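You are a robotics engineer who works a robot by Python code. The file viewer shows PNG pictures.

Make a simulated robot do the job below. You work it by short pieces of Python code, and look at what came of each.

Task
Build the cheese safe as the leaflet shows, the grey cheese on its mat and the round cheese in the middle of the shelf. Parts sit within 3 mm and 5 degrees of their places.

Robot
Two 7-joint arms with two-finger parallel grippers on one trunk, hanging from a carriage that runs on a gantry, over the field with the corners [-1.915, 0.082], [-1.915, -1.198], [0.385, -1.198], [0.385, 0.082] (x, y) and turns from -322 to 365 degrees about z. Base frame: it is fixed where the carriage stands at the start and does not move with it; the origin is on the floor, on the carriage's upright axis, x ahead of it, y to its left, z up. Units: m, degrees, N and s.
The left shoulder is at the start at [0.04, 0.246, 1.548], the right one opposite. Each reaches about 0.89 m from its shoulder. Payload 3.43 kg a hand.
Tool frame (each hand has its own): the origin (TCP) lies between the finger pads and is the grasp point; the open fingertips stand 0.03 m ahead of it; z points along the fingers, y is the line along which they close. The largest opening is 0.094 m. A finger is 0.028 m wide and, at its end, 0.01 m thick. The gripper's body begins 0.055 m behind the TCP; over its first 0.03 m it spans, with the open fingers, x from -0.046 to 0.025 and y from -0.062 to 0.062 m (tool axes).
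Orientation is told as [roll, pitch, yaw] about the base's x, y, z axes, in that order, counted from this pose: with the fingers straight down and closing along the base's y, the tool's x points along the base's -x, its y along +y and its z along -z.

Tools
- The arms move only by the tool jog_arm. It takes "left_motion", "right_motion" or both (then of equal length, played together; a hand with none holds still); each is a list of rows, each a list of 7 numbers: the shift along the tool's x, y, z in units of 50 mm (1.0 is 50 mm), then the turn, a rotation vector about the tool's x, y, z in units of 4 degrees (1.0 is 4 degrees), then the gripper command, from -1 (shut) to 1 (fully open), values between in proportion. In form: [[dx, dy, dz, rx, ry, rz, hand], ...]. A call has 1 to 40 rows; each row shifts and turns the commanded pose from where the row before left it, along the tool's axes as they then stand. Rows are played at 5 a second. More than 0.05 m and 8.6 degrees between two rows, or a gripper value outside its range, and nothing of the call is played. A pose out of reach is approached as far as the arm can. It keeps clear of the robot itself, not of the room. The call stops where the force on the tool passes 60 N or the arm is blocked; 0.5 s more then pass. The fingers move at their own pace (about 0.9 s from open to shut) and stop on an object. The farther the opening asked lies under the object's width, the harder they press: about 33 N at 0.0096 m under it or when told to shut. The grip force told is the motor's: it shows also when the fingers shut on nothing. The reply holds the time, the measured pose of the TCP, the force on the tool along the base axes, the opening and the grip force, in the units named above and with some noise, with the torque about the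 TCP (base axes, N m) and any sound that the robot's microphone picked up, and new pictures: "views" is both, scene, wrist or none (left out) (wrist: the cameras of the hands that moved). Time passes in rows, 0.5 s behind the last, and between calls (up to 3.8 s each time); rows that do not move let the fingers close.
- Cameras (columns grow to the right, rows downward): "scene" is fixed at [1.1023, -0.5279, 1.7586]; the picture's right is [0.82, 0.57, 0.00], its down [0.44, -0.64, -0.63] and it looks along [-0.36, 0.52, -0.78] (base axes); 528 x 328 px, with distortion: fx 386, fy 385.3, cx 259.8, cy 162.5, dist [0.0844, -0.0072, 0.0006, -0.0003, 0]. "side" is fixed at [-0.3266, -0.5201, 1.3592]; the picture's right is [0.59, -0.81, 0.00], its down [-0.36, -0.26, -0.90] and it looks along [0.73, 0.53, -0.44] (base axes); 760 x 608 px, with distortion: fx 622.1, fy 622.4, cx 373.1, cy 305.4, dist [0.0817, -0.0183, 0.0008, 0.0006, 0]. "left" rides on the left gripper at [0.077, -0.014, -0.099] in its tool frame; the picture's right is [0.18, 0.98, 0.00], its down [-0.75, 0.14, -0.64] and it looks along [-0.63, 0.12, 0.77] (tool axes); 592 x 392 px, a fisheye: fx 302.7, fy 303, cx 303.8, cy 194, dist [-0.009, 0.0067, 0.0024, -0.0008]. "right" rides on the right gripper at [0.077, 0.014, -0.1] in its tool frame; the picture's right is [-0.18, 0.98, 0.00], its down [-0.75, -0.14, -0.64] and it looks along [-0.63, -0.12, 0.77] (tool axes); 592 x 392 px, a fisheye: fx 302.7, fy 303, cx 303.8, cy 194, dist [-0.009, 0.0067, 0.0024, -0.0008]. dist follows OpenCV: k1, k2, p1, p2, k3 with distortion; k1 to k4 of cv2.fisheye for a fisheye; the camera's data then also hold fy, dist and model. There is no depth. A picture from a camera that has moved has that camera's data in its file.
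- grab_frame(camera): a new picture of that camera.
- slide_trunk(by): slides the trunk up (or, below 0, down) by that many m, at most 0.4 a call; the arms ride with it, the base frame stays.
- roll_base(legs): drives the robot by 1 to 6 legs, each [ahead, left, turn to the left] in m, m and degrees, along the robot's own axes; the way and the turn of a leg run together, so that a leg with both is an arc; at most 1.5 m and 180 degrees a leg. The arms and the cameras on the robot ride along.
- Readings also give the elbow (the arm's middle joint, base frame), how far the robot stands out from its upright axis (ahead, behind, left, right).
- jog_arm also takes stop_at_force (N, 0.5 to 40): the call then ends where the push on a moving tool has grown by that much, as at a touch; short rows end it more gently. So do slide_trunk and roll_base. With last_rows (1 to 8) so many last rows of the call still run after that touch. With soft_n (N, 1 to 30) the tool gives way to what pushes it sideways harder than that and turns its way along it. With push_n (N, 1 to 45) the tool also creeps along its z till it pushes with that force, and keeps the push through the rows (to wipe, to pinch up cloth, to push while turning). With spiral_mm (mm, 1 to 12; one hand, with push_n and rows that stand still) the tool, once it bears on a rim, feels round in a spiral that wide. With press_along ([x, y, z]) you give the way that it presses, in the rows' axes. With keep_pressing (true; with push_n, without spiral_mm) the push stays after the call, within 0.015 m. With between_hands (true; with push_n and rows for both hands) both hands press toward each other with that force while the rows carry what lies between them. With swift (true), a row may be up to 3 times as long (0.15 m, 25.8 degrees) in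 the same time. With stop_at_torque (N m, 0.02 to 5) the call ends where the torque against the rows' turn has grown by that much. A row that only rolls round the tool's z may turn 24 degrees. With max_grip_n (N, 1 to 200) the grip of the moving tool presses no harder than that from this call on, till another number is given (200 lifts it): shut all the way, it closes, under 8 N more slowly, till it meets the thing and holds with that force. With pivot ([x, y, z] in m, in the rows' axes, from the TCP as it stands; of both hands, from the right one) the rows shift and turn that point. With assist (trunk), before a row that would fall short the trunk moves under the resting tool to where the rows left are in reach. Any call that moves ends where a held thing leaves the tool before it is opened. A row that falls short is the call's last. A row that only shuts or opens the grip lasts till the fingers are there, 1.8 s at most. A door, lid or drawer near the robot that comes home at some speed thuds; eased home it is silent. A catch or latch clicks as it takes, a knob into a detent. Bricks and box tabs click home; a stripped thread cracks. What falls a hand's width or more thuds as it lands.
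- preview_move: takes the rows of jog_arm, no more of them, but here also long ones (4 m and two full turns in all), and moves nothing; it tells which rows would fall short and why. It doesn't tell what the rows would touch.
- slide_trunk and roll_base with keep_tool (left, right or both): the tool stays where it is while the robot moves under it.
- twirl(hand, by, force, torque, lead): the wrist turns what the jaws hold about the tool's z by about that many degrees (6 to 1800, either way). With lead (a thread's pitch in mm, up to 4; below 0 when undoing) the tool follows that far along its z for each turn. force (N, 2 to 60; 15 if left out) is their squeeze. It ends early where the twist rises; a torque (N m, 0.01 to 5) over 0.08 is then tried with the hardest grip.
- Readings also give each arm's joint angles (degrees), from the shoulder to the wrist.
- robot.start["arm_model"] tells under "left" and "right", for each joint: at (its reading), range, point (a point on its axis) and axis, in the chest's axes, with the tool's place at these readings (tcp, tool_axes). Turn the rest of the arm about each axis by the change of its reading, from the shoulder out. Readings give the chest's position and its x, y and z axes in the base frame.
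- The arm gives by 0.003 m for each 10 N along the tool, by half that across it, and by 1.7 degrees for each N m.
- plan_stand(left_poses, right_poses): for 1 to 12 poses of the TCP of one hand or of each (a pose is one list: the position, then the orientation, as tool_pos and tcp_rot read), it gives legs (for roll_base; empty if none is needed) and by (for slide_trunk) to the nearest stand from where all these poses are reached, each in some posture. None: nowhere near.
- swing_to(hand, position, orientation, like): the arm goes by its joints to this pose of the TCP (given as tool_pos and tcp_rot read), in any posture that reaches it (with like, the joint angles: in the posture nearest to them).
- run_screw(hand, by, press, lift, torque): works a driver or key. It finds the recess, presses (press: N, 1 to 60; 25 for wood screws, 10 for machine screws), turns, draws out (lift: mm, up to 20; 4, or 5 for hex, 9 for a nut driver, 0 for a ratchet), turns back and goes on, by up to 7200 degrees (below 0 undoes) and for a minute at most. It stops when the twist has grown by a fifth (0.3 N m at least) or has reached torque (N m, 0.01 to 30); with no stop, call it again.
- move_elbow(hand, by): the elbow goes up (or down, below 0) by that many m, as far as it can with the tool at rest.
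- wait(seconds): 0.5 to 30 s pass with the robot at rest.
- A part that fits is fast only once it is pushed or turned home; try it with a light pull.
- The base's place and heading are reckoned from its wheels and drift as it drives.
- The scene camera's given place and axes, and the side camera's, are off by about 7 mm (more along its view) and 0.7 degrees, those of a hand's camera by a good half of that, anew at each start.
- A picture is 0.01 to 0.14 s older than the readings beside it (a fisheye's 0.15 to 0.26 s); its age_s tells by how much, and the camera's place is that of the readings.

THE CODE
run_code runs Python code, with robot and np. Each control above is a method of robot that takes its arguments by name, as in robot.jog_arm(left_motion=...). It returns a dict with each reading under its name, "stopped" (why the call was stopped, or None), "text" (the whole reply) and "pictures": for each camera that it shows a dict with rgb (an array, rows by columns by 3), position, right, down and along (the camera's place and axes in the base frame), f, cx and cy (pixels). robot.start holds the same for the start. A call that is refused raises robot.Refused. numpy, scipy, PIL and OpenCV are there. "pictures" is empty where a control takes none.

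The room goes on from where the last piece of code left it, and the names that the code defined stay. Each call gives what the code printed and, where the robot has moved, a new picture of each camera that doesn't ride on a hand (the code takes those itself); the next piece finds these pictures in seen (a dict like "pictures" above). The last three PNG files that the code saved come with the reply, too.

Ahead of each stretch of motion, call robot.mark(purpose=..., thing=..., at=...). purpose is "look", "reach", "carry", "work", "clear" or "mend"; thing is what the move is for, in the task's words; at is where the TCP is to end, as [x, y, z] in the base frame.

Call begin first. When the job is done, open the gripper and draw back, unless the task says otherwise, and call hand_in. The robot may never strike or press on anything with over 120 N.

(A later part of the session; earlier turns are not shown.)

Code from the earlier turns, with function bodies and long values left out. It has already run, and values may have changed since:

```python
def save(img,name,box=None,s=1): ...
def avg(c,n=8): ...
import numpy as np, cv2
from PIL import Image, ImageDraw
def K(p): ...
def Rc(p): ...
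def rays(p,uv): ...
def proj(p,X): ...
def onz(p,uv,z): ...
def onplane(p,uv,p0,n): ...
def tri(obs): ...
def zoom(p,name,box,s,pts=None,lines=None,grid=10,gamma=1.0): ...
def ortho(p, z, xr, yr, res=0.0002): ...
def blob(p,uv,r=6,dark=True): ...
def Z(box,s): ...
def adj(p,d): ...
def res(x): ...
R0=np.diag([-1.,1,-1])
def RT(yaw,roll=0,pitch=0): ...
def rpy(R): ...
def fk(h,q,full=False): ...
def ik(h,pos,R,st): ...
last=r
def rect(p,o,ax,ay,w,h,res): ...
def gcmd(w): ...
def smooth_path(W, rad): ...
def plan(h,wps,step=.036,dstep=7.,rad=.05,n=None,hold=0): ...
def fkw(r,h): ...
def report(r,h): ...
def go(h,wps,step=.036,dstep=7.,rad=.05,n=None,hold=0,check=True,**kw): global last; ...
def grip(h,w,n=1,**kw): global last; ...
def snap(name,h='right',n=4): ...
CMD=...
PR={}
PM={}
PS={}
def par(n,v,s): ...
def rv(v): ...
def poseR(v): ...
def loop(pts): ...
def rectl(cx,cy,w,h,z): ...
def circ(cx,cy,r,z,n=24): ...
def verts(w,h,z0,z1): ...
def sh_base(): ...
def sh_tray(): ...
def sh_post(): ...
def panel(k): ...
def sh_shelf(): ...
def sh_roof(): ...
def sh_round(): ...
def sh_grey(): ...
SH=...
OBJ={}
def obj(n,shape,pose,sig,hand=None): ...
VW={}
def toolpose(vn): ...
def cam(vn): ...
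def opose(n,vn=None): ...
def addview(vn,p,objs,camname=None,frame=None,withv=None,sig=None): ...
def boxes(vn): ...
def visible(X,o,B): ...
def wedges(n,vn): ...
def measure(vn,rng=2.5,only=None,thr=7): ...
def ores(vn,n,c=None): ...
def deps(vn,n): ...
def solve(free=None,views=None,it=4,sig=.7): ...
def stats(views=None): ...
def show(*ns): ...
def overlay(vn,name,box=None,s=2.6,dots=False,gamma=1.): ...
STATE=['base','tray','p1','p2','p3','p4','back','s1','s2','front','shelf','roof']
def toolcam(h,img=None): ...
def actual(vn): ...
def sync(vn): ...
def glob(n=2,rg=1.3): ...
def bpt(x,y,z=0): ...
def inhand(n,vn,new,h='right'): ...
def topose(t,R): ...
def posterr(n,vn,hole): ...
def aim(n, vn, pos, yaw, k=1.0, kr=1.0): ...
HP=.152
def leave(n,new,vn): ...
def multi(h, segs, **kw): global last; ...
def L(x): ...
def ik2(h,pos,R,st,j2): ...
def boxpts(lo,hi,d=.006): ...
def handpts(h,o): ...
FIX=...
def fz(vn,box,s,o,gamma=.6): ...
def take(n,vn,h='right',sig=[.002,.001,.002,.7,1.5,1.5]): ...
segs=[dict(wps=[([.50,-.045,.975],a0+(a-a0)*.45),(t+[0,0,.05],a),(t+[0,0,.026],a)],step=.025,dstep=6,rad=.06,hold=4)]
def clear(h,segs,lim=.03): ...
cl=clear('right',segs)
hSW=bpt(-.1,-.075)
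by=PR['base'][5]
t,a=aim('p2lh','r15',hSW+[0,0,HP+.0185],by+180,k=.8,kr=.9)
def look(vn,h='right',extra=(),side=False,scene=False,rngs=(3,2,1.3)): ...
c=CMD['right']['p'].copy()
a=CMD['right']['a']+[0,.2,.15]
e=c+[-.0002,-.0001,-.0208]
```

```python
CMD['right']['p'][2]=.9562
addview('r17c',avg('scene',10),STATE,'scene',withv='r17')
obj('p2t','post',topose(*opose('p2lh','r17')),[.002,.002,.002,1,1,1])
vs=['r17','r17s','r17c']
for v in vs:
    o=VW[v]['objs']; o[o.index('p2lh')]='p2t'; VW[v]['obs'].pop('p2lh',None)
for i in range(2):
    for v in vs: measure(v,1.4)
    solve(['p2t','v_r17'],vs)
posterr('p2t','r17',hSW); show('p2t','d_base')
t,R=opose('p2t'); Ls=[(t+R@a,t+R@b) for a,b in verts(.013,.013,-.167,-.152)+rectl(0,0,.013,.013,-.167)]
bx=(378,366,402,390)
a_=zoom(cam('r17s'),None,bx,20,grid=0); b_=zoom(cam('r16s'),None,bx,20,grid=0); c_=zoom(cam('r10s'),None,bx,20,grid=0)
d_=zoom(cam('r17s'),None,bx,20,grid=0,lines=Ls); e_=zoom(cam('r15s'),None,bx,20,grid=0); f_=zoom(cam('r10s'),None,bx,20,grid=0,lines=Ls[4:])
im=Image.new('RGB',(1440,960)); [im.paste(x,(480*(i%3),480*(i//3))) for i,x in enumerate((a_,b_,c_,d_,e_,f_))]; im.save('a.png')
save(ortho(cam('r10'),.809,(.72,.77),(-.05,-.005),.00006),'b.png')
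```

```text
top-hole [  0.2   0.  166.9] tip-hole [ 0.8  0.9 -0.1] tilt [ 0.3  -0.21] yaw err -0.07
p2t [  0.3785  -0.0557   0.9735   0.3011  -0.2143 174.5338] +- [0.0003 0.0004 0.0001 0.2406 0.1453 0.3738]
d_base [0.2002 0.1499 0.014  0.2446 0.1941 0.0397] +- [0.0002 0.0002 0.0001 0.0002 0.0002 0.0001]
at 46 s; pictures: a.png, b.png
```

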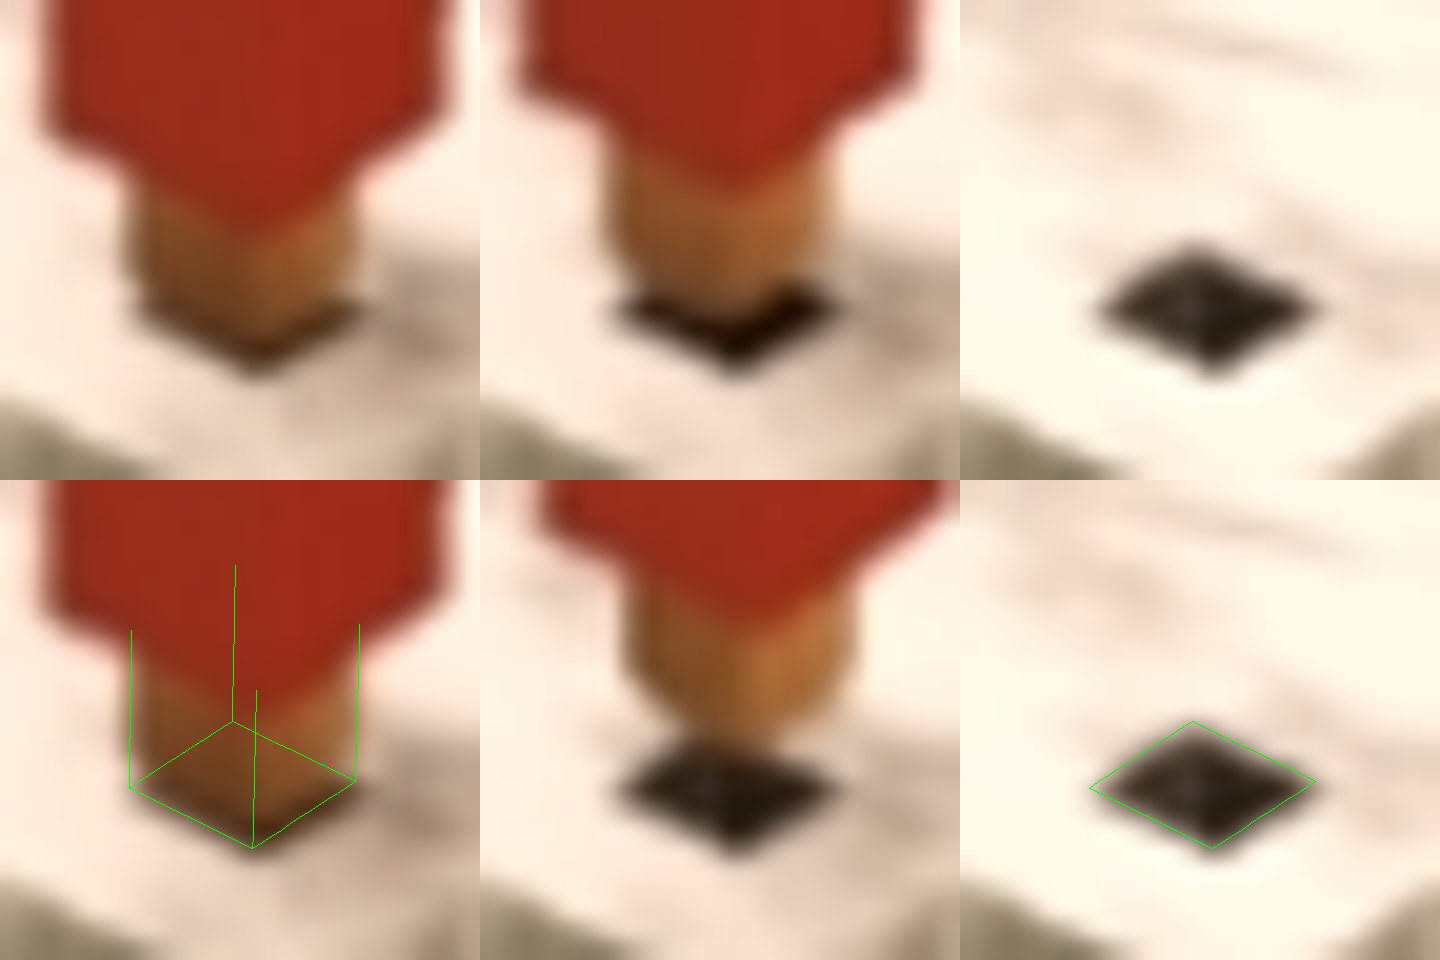

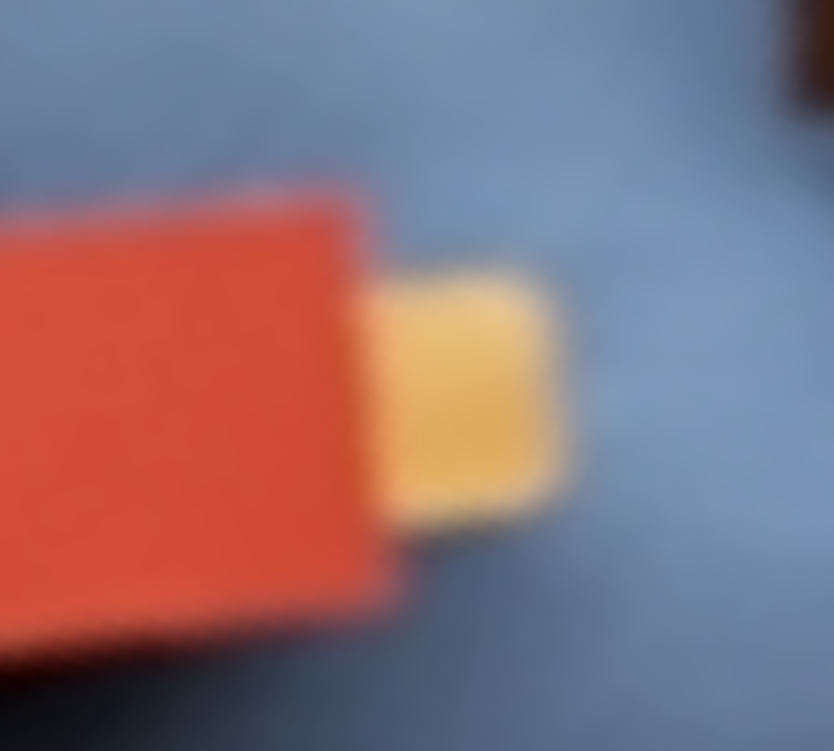

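```python
c=CMD['right']['p'].copy(); a=CMD['right']['a']+[0,.15,0]
s=c+[-.0006,-.0006,0]
r=multi('right',[dict(wps=[(s,a)],n=1,hold=1),dict(wps=[(s+[0,0,-.0165],a)],step=.004,hold=2)],stop_at_force=9)
look('r18',extra=[],side=True); posterr('p2lh','r18',hSW); overlay('r18s','b.png',(365,350,415,400),16)
```

```text
t 48.1 stop: None | cmd [ 0.3761 -0.0844  0.9397] [  0.2144 -44.4108  85.749 ] | d(mm) [-0.7  1.3  1.7] [0.3, -44.3, 85.5] F [0.6, 0.9, -0.1] T [0.1, -0.02, -0.04] open 0.0227 33.3
   q [-15.6, 2.1, -61.0, 81.8, 60.1, -26.4, 12.6] chest z 1.5477 ['left_mean force: [0.1, 0.29, 0.14]', 'right_mean force: [0.38, 1.31, -0.46]', "right joints allow a turn about the tool's z of: [80.0, -360.0]"]
r18 cam-cmd [0.1 1.5 1.6] read-cmd [-0.7  1.3  1.7] fk-cmd [0.8 0.8 1.5] rpy [  0.38 -44.3   85.53]
r18 644 med 0.21 | r18s 550 med 0.13 | 
actual [ 0.3759 -0.0844  0.9415] [  0.3  -44.33  85.56] minus cmd [-0.3  0.   1.8] [ 0.08  0.09 -0.19] dv [-0.3 -1.2  0.2] [ 0.02 -0.06 -0.03]
top-hole [ -0.5  -0.2 151.9] tip-hole [ -0.5  -0.5 -15.1] tilt [-0.11 -0.02] yaw err -0.09
at 48 s; pictures: scene, side, b.png
```

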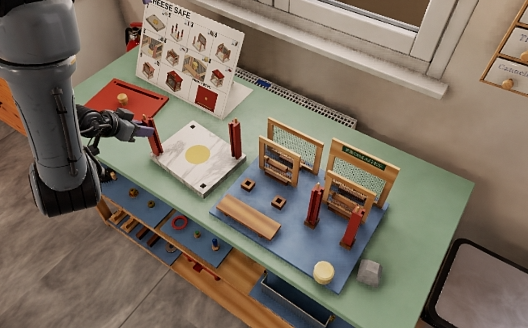

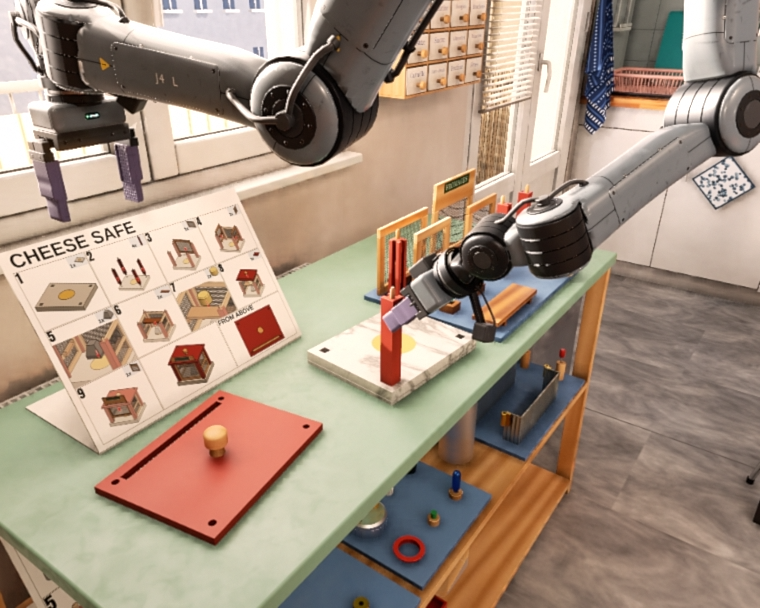

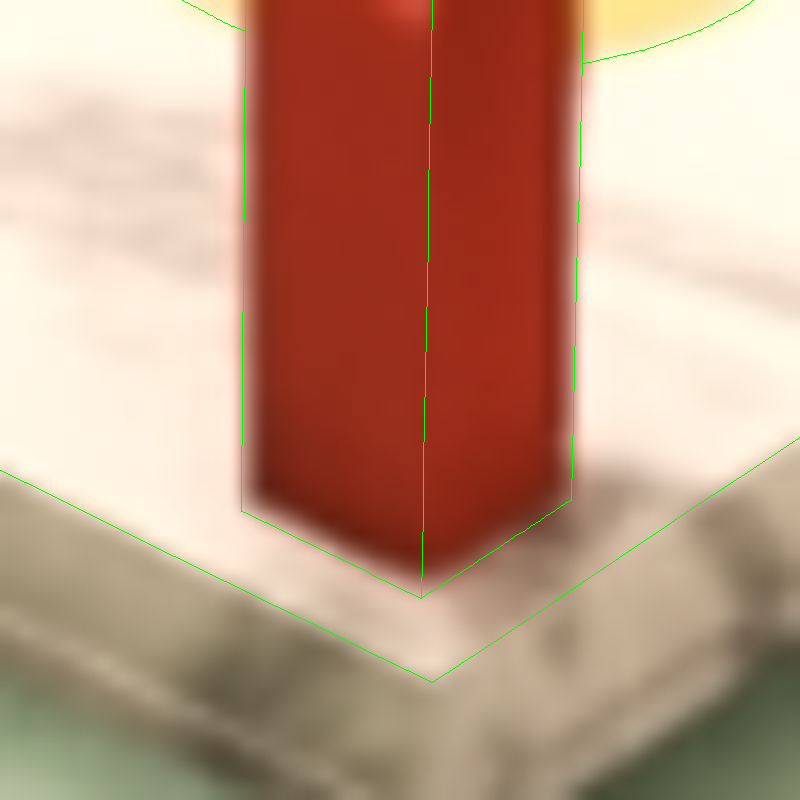

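```python
CMD['right']['p'][2]+=.0015
c=CMD['right']['p'].copy()
r=multi('right',[dict(wps=[(c+[.0002,.0002,-.0022],None)],n=1,hold=2)])
look('r19'); posterr('p2lh','r19',hSW)
```

```text
t 48.8 stop: None | cmd [ 0.3763 -0.0842  0.939 ] [  0.2144 -44.4108  85.749 ] | d(mm) [0.7 0.5 0.5] [0.5, -44.5, 85.5] F [0.3, 0.1, 3.4] T [0.15, -0.03, 0.0] open 0.0227 32.6
   q [-15.7, 2.1, -61.0, 81.6, 59.9, -26.2, 12.9] chest z 1.5477 ['left_mean force: [0.01, 0.34, 0.08]', 'right_mean force: [0.0, 0.37, 3.3]', "right joints allow a turn about the tool's z of: [80.0, -360.0]"]
r19 cam-cmd [ 0.4  0.7 -0.6] read-cmd [0.7 0.5 0.5] fk-cmd [ 0.1 -0.5  1. ] rpy [  0.42 -44.47  85.59]
r19 648 med 0.2 | 
actual [ 0.3761 -0.0848  0.9405] [  0.38 -44.5   85.53] minus cmd [-0.2 -0.6  1.5] [ 0.17 -0.09 -0.21] dv [-0.6 -0.8  1.2] [ 0.03 -0.03 -0.08]
top-hole [ -0.3  -0.6 151. ] tip-hole [ -0.4  -0.4 -16. ] tilt [0.07 0.03] yaw err -0.05
at 49 s; pictures: scene, side
```

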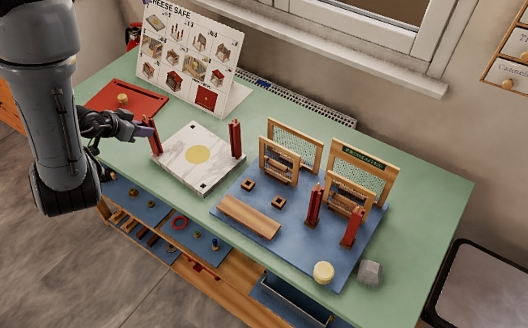

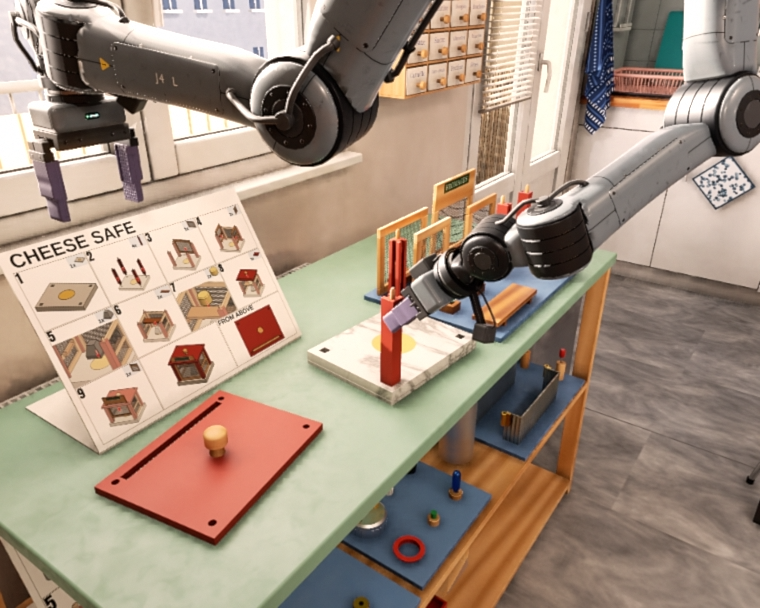

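```python
leave('p2lh','SW','r19')
PR['p3'][3:]=[0,0,90]; PS['p3'][5]=.7
for i in range(2):
    for v in VW:
        if 'p3' in VW[v]['objs']: measure(v,1.5,only=['p3'])
    solve(['p3'])
show('p3','p4')
c=CMD['right']['p'].copy(); a=CMD['right']['a'].copy(); out=c+[-.004,-.04,.04]
robot.mark(purpose='clear',thing='second post',at=L(out))
multi('right',[dict(wps=[(c+[0,0,.0012],None)],n=1),dict(wps=[(c+[0,0,.0012],None,.05)],n=1)])
g=PR['p3'][:3]+[0,0,.0078]
segs=[dict(wps=[(c+[-.002,-.02,.02],None),(out+[0,0,.01],None),([.6,-.08,1.05],[0,-15,88]),([g[0],g[1],1.05],90),(g,90,.042)],rad=.04,hold=3,step=.04)]
cl=clear('right',segs); assert min(cl.values())>.007
robot.mark(purpose='reach',thing='third post',at=L(g))
multi('right',segs)
look('r20',extra=['p3','SW'],side=True,scene=False); posterr('SW','r20',hSW); overlay('r20','a.png',(0,0,592,300),2.7)
```

```text
p3 [ 0.9048  0.0072  0.961   0.0082 -0.1867 94.4088] +- [0.0002 0.0001 0.0001 0.0685 0.1059 0.2726]
p4 [  1.0152   0.0074   0.961    0.0075  -0.1802 181.4278] +- [0.0005 0.0004 0.0004 0.0852 0.1491 0.3309]
t 49.7 stop: None | cmd [ 0.3763 -0.0842  0.9402] [  0.2144 -44.4108  85.749 ] | d(mm) [-0.3  0.2 -0.5] [0.5, -44.5, 85.5] F [-0.4, -1.0, -0.4] T [-0.04, -0.04, 0.02] open 0.0498 0.1
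   q [-15.6, 2.1, -60.9, 81.4, 59.8, -26.1, 13.0] chest z 1.5476 ["right joints allow a turn about the tool's z of: [80.0, -360.0]"]
rows 22 clearances: hand-SW 13mm@0.5, hand-p3 8mm@19
t 54.8 stop: None | cmd [0.9048 0.0072 0.9688] [ 0.  0. 90.] | d(mm) [ 3.  -0.4 -1.9] [0.2, 0.0, 89.7] F [0.3, 0.5, -0.1] T [0.0, -0.01, 0.0] open 0.0419 0.0
   q [6.1, 3.9, 41.5, 78.3, 12.1, -85.5, -52.1] chest z 1.5478 ['left_mean force: [-0.35, -0.24, 0.11]', 'right_mean force: [0.31, -0.2, 0.15]', "right joints allow a turn about the tool's z of: [360.0, -250.0]"]
r20 cam-cmd [ 1.9  0.7 -4.4] read-cmd [ 3.  -0.4 -1.9] fk-cmd [ 2.7 -0.7 -3.2] rpy [ 0.19 -0.15 89.71]
r20 376 med 0.34 | r20s 966 med 0.13 | 
actual [0.9076 0.007  0.9653] [ 0.2  -0.12 89.8 ] minus cmd [ 2.8 -0.1 -3.4] [ 0.2  -0.12 -0.2 ] dv [ 0.3 -0.  -0.3] [-0.04  0.01  0.09]
p3 [ 0.9048  0.0071  0.961   0.0022 -0.0696 93.965 ] +- [0.0001 0.0001 0.0001 0.057  0.0646 0.2247]
SW [  0.3779  -0.0562   0.9573   0.147   -0.1727 174.6225] +- [0.0012 0.0009 0.0007 0.5693 0.8141 1.0734]
top-hole [ -0.4  -0.4 150.7] tip-hole [  0.1  -0.  -16.3] tilt [ 0.15 -0.17] yaw err 0.02
at 55 s; pictures: scene, side, a.png
```

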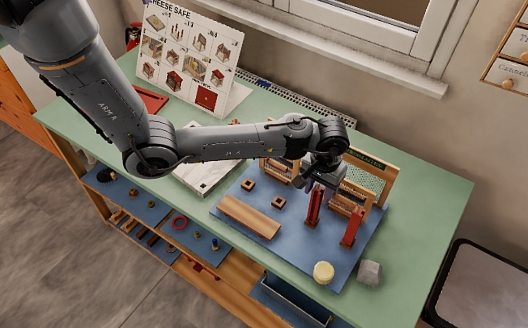

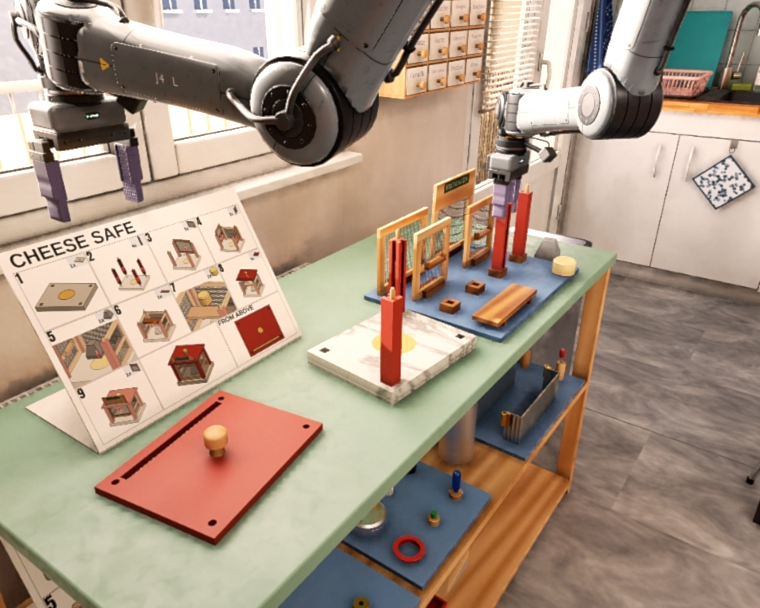

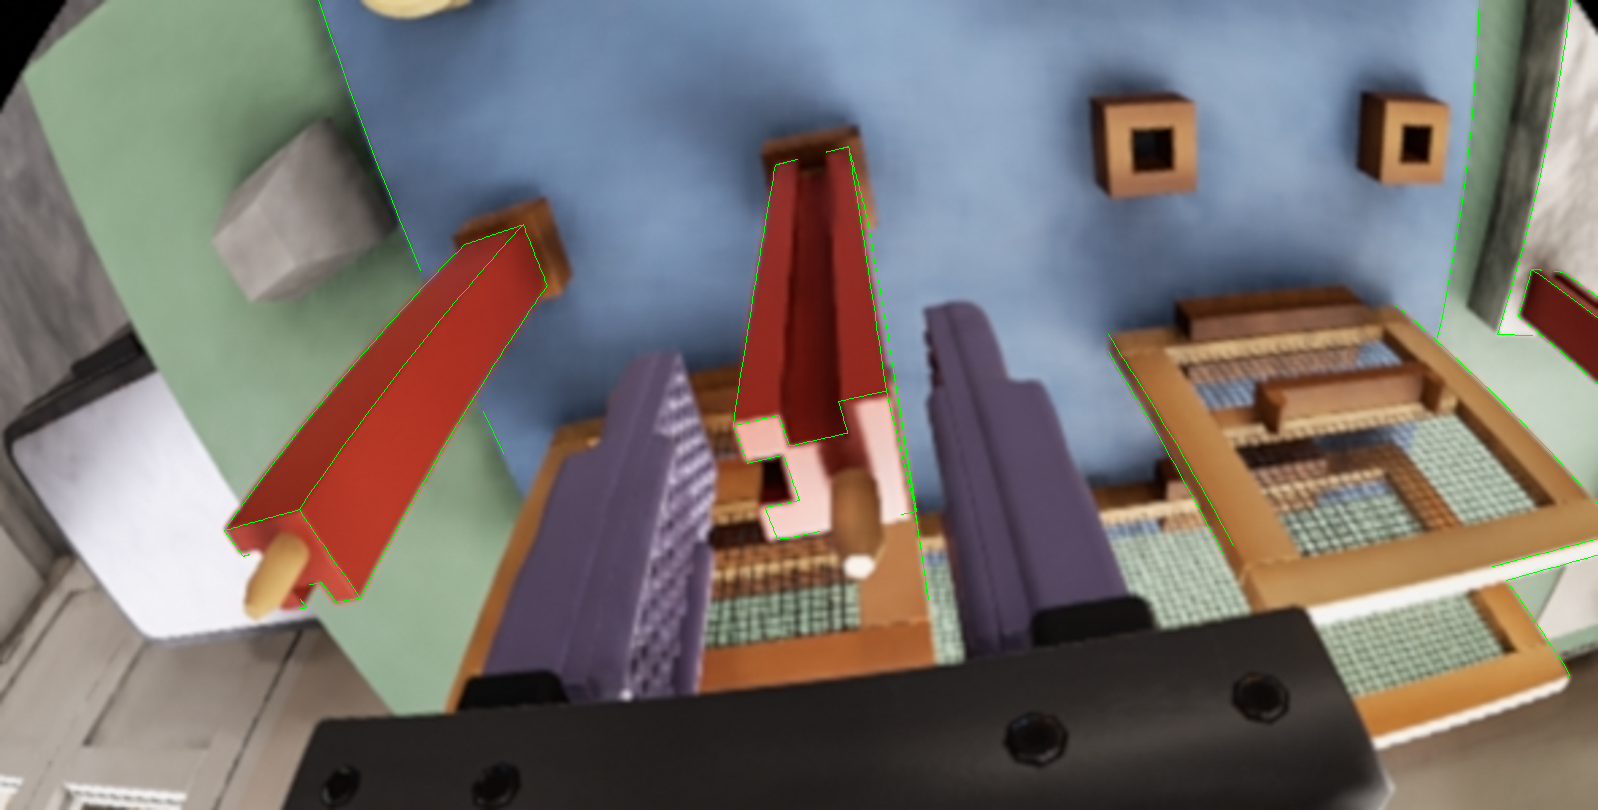

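```python
def fold(vn,k=.6,kr=.7):
    h=VW[vn]['cam']; t,a=actual(vn); CMD[h]['p']=CMD[h]['p']+np.array(k)*(t-CMD[h]['p']); CMD[h]['a']=CMD[h]['a']+kr*((a-CMD[h]['a']+180)%360-180)
fold('r20',[.55,.6,.85],.9)
g=PR['p3'][:3]+[0,0,.0082]
multi('right',[dict(wps=[(g,[0,0,92.5],.033)],n=1,hold=1)])
look('r21')
d=actual('r21')[0]-g; print(d*1000)
if abs(d[0])<.0013 and d[2]>-.0018:
    grip('right',0,n=2)
    look('r22'); overlay('r22','a.png',(150,0,450,270),4)
```

```text
t 55.7 stop: None | cmd [0.9048 0.0071 0.9692] [ 0.   0.  92.5] | d(mm) [1.2 0.7 1.6] [0.1, 0.2, 92.6] F [0.7, 0.5, -0.4] T [-0.02, -0.01, 0.01] open 0.033 0.0
   q [5.5, 4.0, 40.7, 79.5, 11.1, -86.4, -53.2] chest z 1.5478 ["right joints allow a turn about the tool's z of: [360.0, -240.0]"]
r21 cam-cmd [ 0.2 -0.4 -0. ] read-cmd [1.2 0.7 1.6] fk-cmd [ 0.3 -0.   1.2] rpy [ 0.04  0.27 92.5 ]
r21 383 med 0.27 | 
actual [0.9052 0.0072 0.9698] [ 0.04  0.25 92.56] minus cmd [0.4 0.1 0.6] [0.04 0.25 0.06] dv [-0.2  0.  -0.3] [0.02 0.   0.06]
[0.4049 0.1446 0.5955]
t 56.7 stop: None | cmd [0.9048 0.0071 0.9692] [ 0.   0.  92.5] | d(mm) [1.3 0.7 1.6] [0.1, 0.2, 92.6] F [-0.5, -0.4, 0.0] T [0.04, 0.03, 0.02] open 0.0234 33.2
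   q [5.5, 4.0, 40.8, 79.5, 11.1, -86.4, -53.2] chest z 1.5478 ['left_mean force: [-0.16, 0.32, -0.1]', 'right_mean force: [-0.18, -0.16, 0.12]', "right joints allow a turn about the tool's z of: [360.0, -240.0]"]
r22 cam-cmd [ 0.2 -0.4 -0. ] read-cmd [1.3 0.7 1.6] fk-cmd [ 0.8 -0.4  1.2] rpy [ 0.07  0.24 92.49]
r22 316 med 0.25 | 
actual [0.9052 0.0073 0.9698] [ 0.08  0.25 92.55] minus cmd [0.4 0.2 0.6] [0.08 0.25 0.05] dv [-0.4  0.2 -0.3] [-0.01  0.01  0.06]
at 57 s; pictures: scene, side, a.png
```

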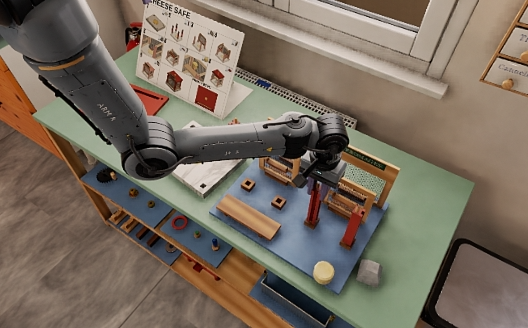

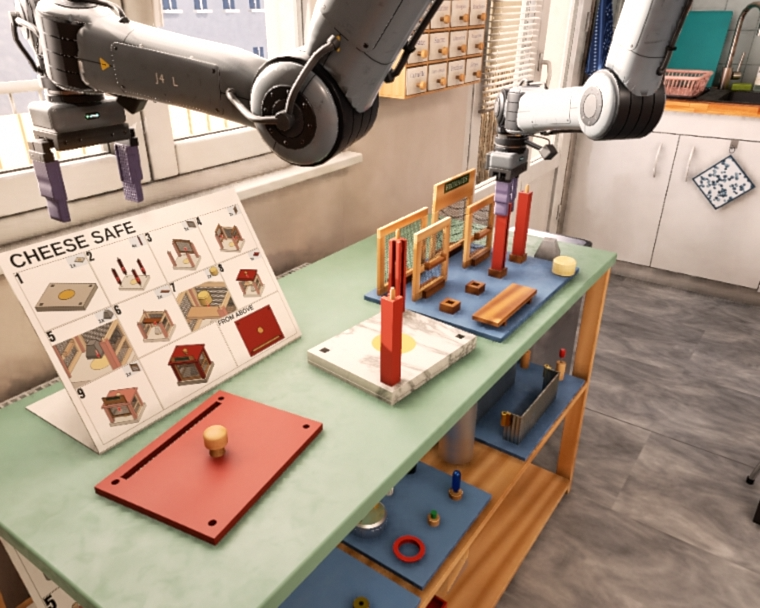

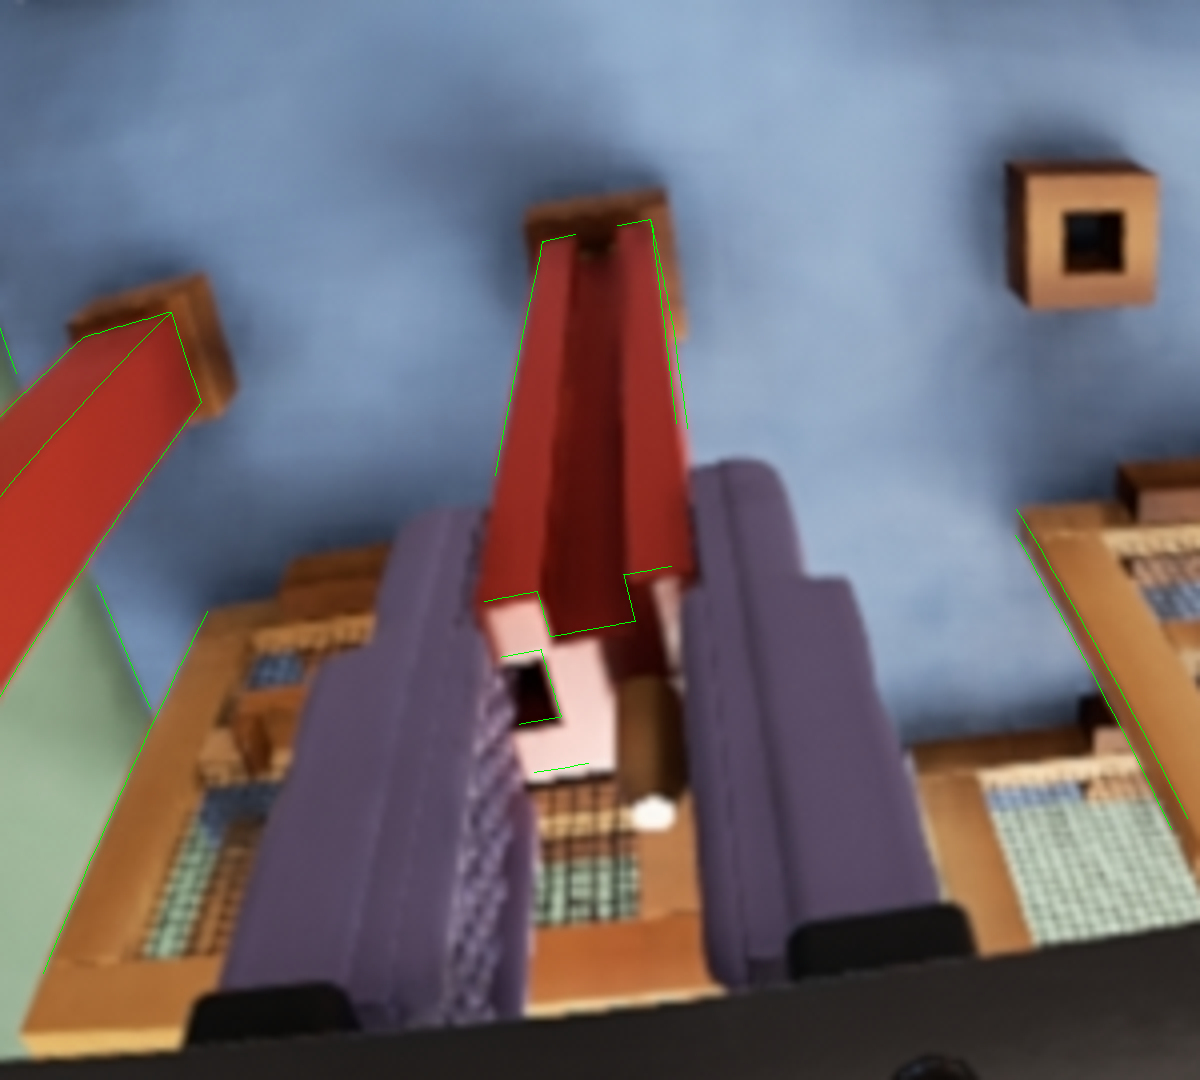

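```python
def take(n,vn,h='right',sig=[.002,.001,.002,.7,1.5,1.5],fit=True):
    t,R=toolpose(vn); Rh=R@R0.T; v=topose(Rh.T@(PR[n][:3]-t),Rh.T@poseR(PR[n]))
    obj(n+'h',OBJ[n][0],v,sig,h); STATE.remove(n); STATE.append(n+'h')
    VW[vn]['objs'].remove(n); VW[vn]['obs'].pop(n,None); VW[vn]['objs'].append(n+'h')
    if fit:
        for rg in(3,2,1.3): measure(vn,rg); solve([n+'h','v_'+vn],[vn])
    print('in hand',PR[n+'h'])
    VW[vn]['objs'].remove(n+'h'); VW[vn]['obs'].pop(n+'h',None); VW[vn]['frozen']=True; PM[n+'h']=PR[n+'h'].copy()
def glob(n=2,rg=1.3):
    for i in range(n):
        for vn in VW:
            if not VW[vn].get('frozen'): measure(vn,rg)
        solve(it=2)
take('p3','r22',sig=[.002,.001,.001,.7,1.5,2]); fold('r22',.5,.5)
c=CMD['right']['p'].copy(); hNW=bpt(-.1,.075)
t,a=aim('p3h',None,hNW+[0,0,HP+.023],by+90); print(t,a); top=c[2]+.062
segs=[dict(wps=[(c+[0,0,.03],None)],n=3),dict(wps=[([c[0]-.01,c[1],top],None),([.56,.005,top],[0,0,88]),([t[0],t[1],top-.01],a),(t,a)],step=.03,rad=.04,hold=4)]
cl=clear('right',segs)
robot.mark(purpose='carry',thing='third post',at=L(t-[0,0,.023]))
r=multi('right',segs); assert not r['stopped']
look('r23',extra=['p3h','SW'],side=True,scene=False); posterr('p3h','r23',hNW); posterr('SW','r23',hSW); overlay('r23','a.png',(0,0,592,300),2.7); overlay('r23s','b.png',(295,305,355,365),14)
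```

```text
in hand [ 0.0008  0.0004 -0.0083 -0.5669 -0.0736 -0.8267]
[0.3928 0.0927 0.9899] [ 0.5669  0.0736 85.4293]
rows 28 clearances: held-tray 6mm@0.5, held-table 12mm@0.5, held-holder3 0mm@0.5, held-base 7mm@24
t 62.4 stop: None | cmd [0.3928 0.0927 0.9899] [ 0.5669  0.0736 85.4293] | d(mm) [-1.7 -3.2 -2.1] [0.5, -0.2, 85.4] F [-0.2, -0.6, -0.5] T [0.01, -0.02, -0.04] open 0.0234 33.0
   q [11.0, -8.4, -30.0, 73.8, 23.4, -86.9, 13.4] chest z 1.5478 ['left_mean force: [-0.16, -0.02, -0.13]', 'right_mean force: [0.04, 0.26, -0.59]', "right joints allow a turn about the tool's z of: [0.0, -350.0]"]
r23 cam-cmd [-1.7 -5.  -2.1] read-cmd [-1.7 -3.2 -2.1] fk-cmd [-1.2 -4.  -1.1] rpy [ 0.56 -0.03 85.42]
r23 510 med 0.19 | r23s 972 med 0.13 | 
actual [0.3913 0.0884 0.9891] [ 0.54 -0.06 85.45] minus cmd [-1.6 -4.3 -0.8] [-0.03 -0.13  0.02] dv [-0.  -0.3  1. ] [ 0.03 -0.02  0.03]
p3h [ 0.0005  0.0004 -0.0079 -0.3726 -0.2355 -1.0607] +- [0.0003 0.0001 0.0004 0.0672 0.1307 0.4154]
SW [  0.378   -0.0561   0.9572   0.238   -0.3178 174.6335] +- [0.0012 0.0008 0.0007 0.5448 0.792  0.8242]
top-hole [ -1.6  -4.6 174.6] tip-hole [-2.1 -3.7  7.6] tilt [0.3  0.14] yaw err -0.22
top-hole [ -0.3  -0.3 150.6] tip-hole [  0.6   0.4 -16.4] tilt [ 0.24 -0.32] yaw err 0.03
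at 62 s; pictures: scene, side, a.png, b.png
```

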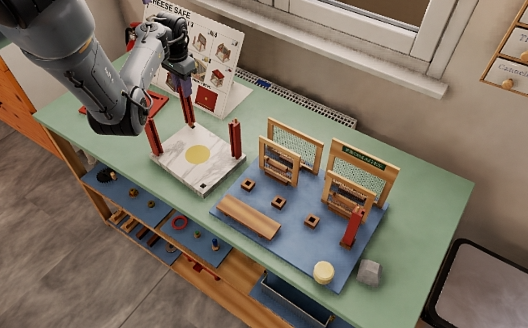

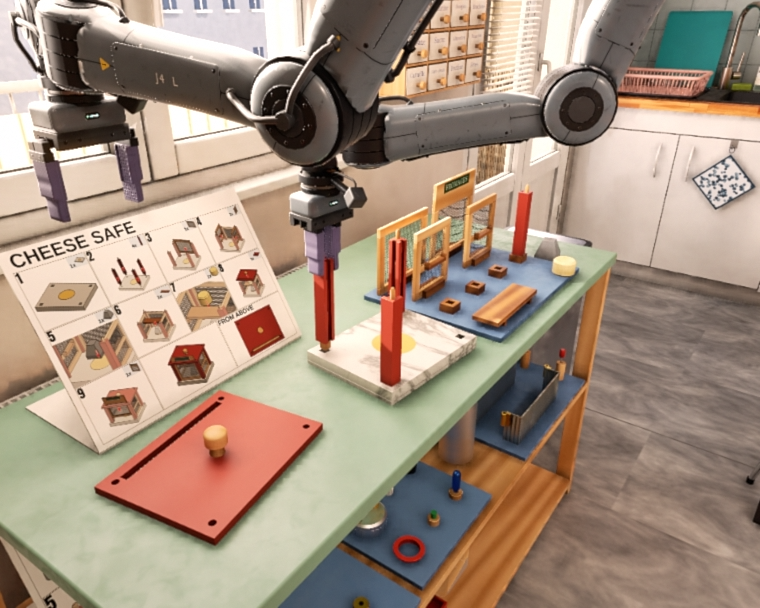

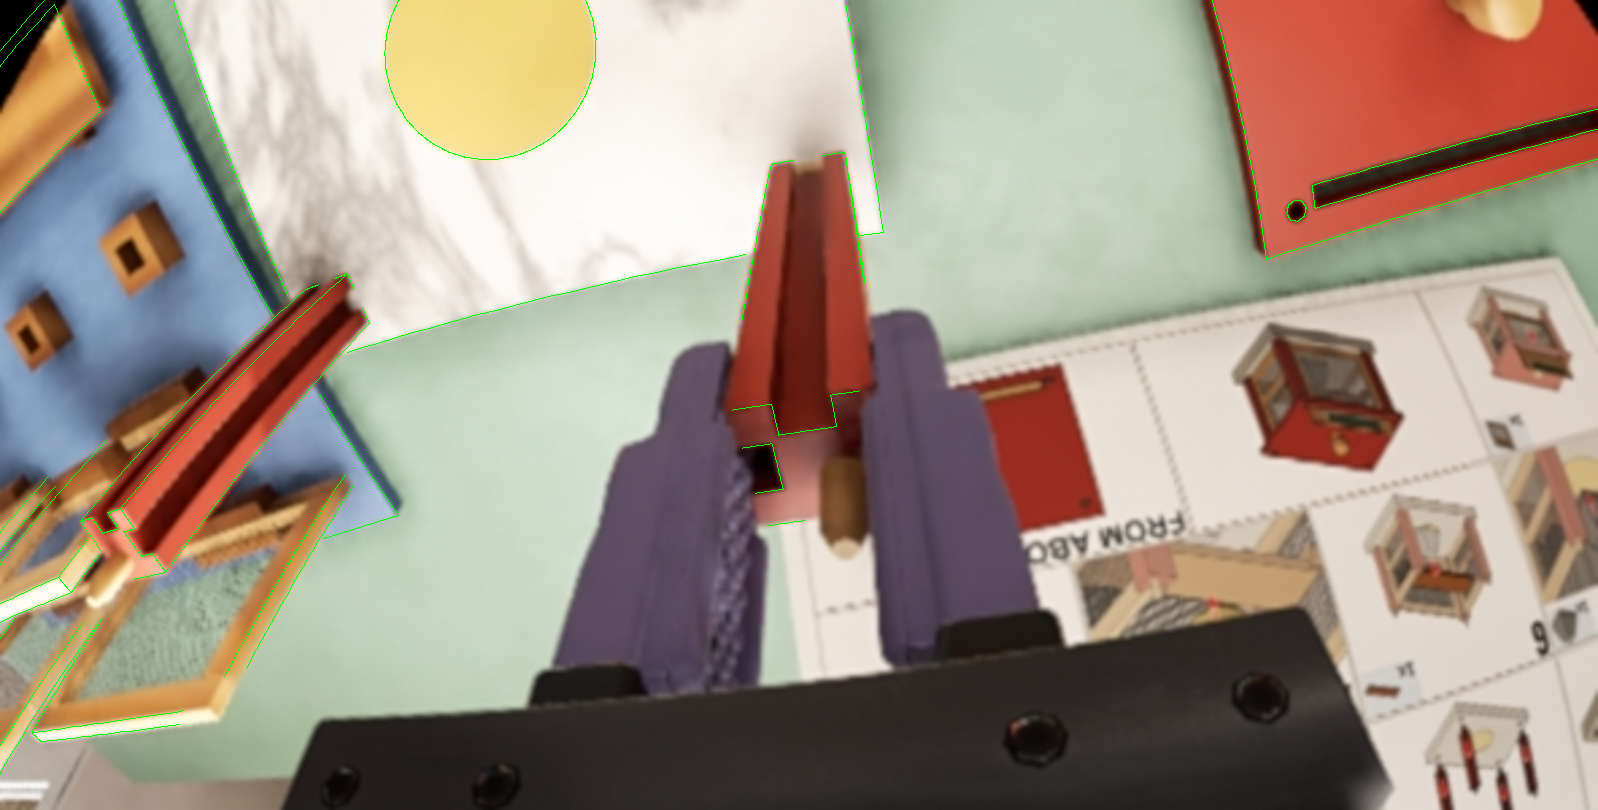

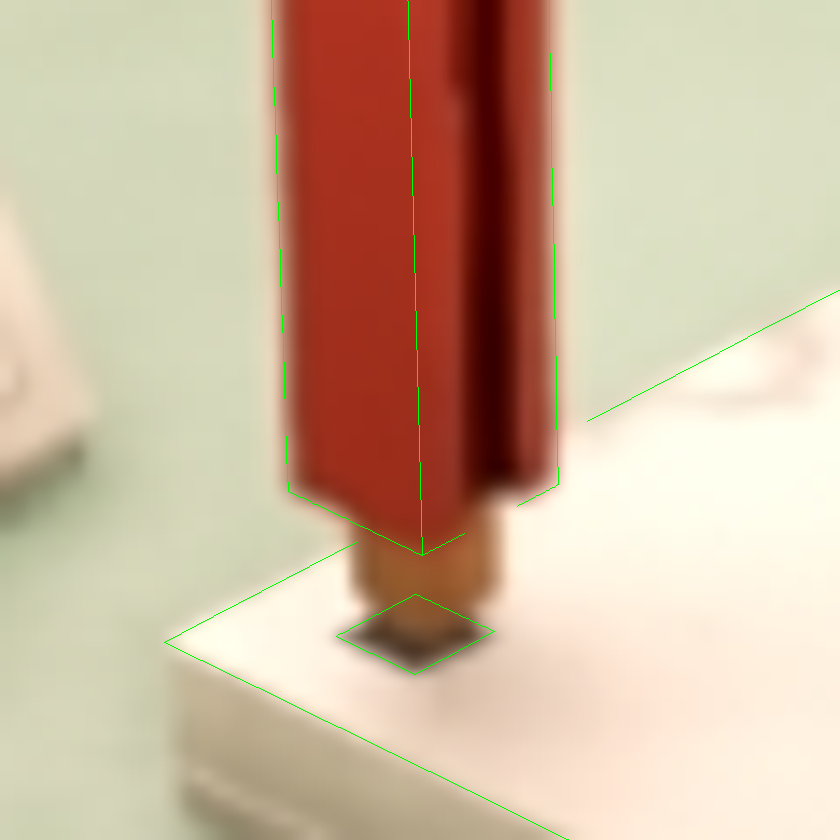

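```python
fold('r23',.72,.6)
t,a=aim('p3h',None,hNW+[0,0,HP+.018],by+90)
multi('right',[dict(wps=[(t,a)],n=2,hold=3)])
look('r24',extra=['p3h'],side=True,scene=True); posterr('p3h','r24',hNW); overlay('r24s','b.png',(305,320,345,360),18)
```

```text
t 63.5 stop: None | cmd [0.3929 0.0931 0.9845] [ 0.3726  0.2355 85.6637] | d(mm) [-0.7  1.4  0.2] [0.1, 0.5, 85.9] F [-0.3, -0.5, -0.3] T [0.04, -0.01, -0.01] open 0.0234 33.3
   q [12.1, -8.9, -29.2, 71.6, 22.7, -86.4, 13.1] chest z 1.5478 ['left_mean force: [-0.24, 0.0, 0.26]', 'right_mean force: [-0.02, -0.29, -0.29]', "right joints allow a turn about the tool's z of: [0.0, -350.0]"]
r24 cam-cmd [-1.3  0.  -0. ] read-cmd [-0.7  1.4  0.2] fk-cmd [0.3 1.3 0.2] rpy [ 0.15  0.37 85.86]
r24 493 med 0.2 | r24s 971 med 0.13 | r24c 808 med 0.11 | 
actual [0.3921 0.0933 0.9851] [ 0.16  0.38 85.84] minus cmd [-0.8  0.3  0.6] [-0.21  0.15  0.17] dv [-0.3 -0.7  0.5] [-0.02  0.01 -0.03]
p3h [ 0.0005  0.0004 -0.008  -0.3686 -0.2216 -0.9976] +- [0.0002 0.0001 0.0003 0.0492 0.0934 0.2954]
top-hole [ -0.8   0.2 170.5] tip-hole [-0.2 -0.3  3.5] tilt [-0.18 -0.19] yaw err 0.24
at 64 s; pictures: scene, side, b.png
```

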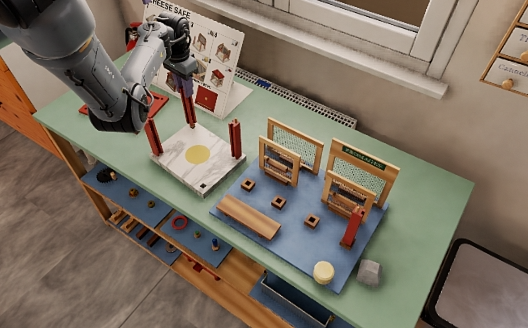

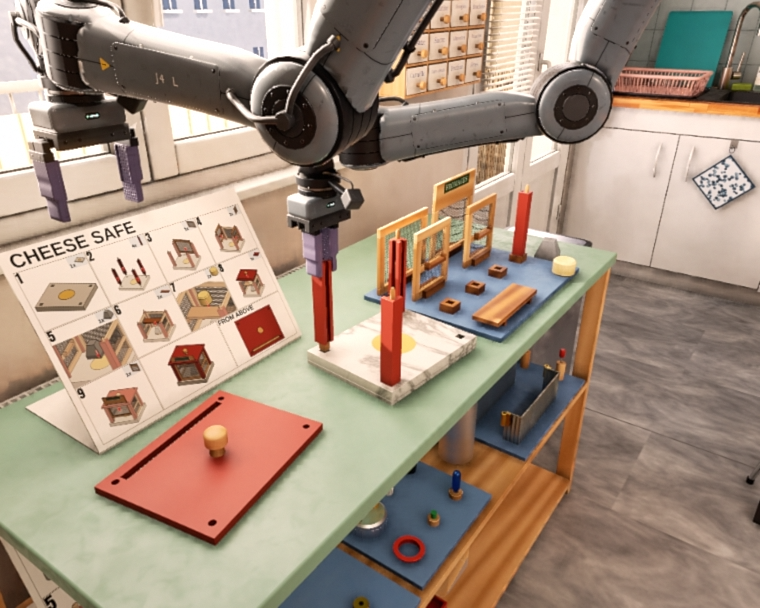

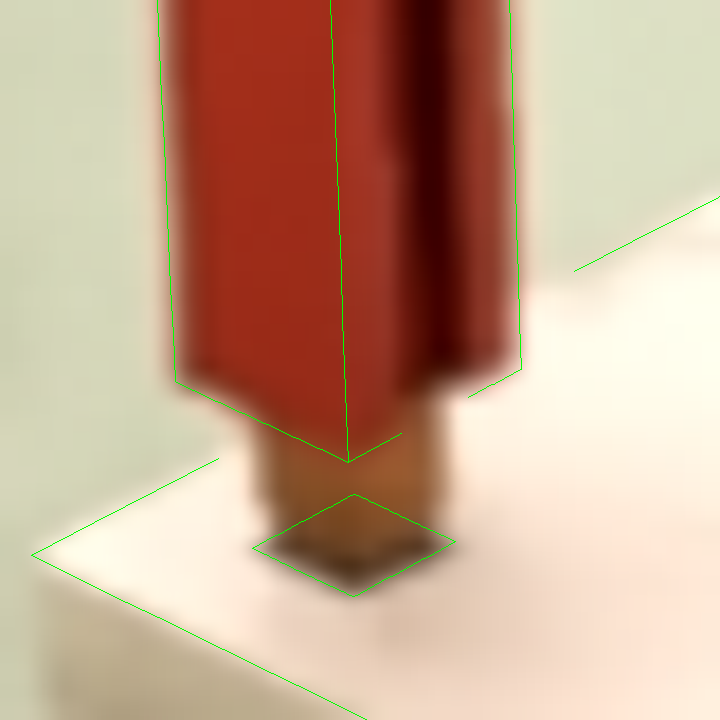

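```python
c=CMD['right']['p'].copy(); e=c+[.0002,0,-.0207]
robot.mark(purpose='work',thing='third post',at=L(e))
r=multi('right',[dict(wps=[(e,None)],step=.005,hold=2)],stop_at_force=11)
look('r25',side=True); posterr('p3h','r25',hNW); overlay('r25s','b.png',(305,320,345,360),18)
```

```text
t 65.5 stop: None | cmd [0.3931 0.0931 0.9638] [ 0.3726  0.2355 85.6637] | d(mm) [-0.1  2.4  3.7] [0.2, 0.3, 85.8] F [0.1, -0.6, 4.3] T [-0.06, 0.04, -0.01] open 0.0234 33.0
   q [12.2, -9.1, -27.7, 68.4, 16.8, -83.4, 17.7] chest z 1.5477 ['left_mean force: [0.31, -0.2, 0.1]', 'right_mean force: [0.01, -0.51, 3.4]', "right joints allow a turn about the tool's z of: [0.0, -350.0]"]
r25 cam-cmd [0.5 1.1 1.1] read-cmd [-0.1  2.4  3.7] fk-cmd [0.2 0.9 2.2] rpy [ 0.11  0.32 85.85]
r25 459 med 0.2 | r25s 945 med 0.13 | 
actual [0.3929 0.0938 0.9665] [ 0.16  0.33 85.87] minus cmd [-0.2  0.7  2.7] [-0.21  0.1   0.2 ] dv [-0.4 -0.8  0.3] [-0.01  0.06  0.02]
top-hole [ -0.    0.7 151.9] tip-hole [  0.6   0.3 -15.1] tilt [-0.12 -0.2 ] yaw err 0.27
at 66 s; pictures: scene, side, b.png
```

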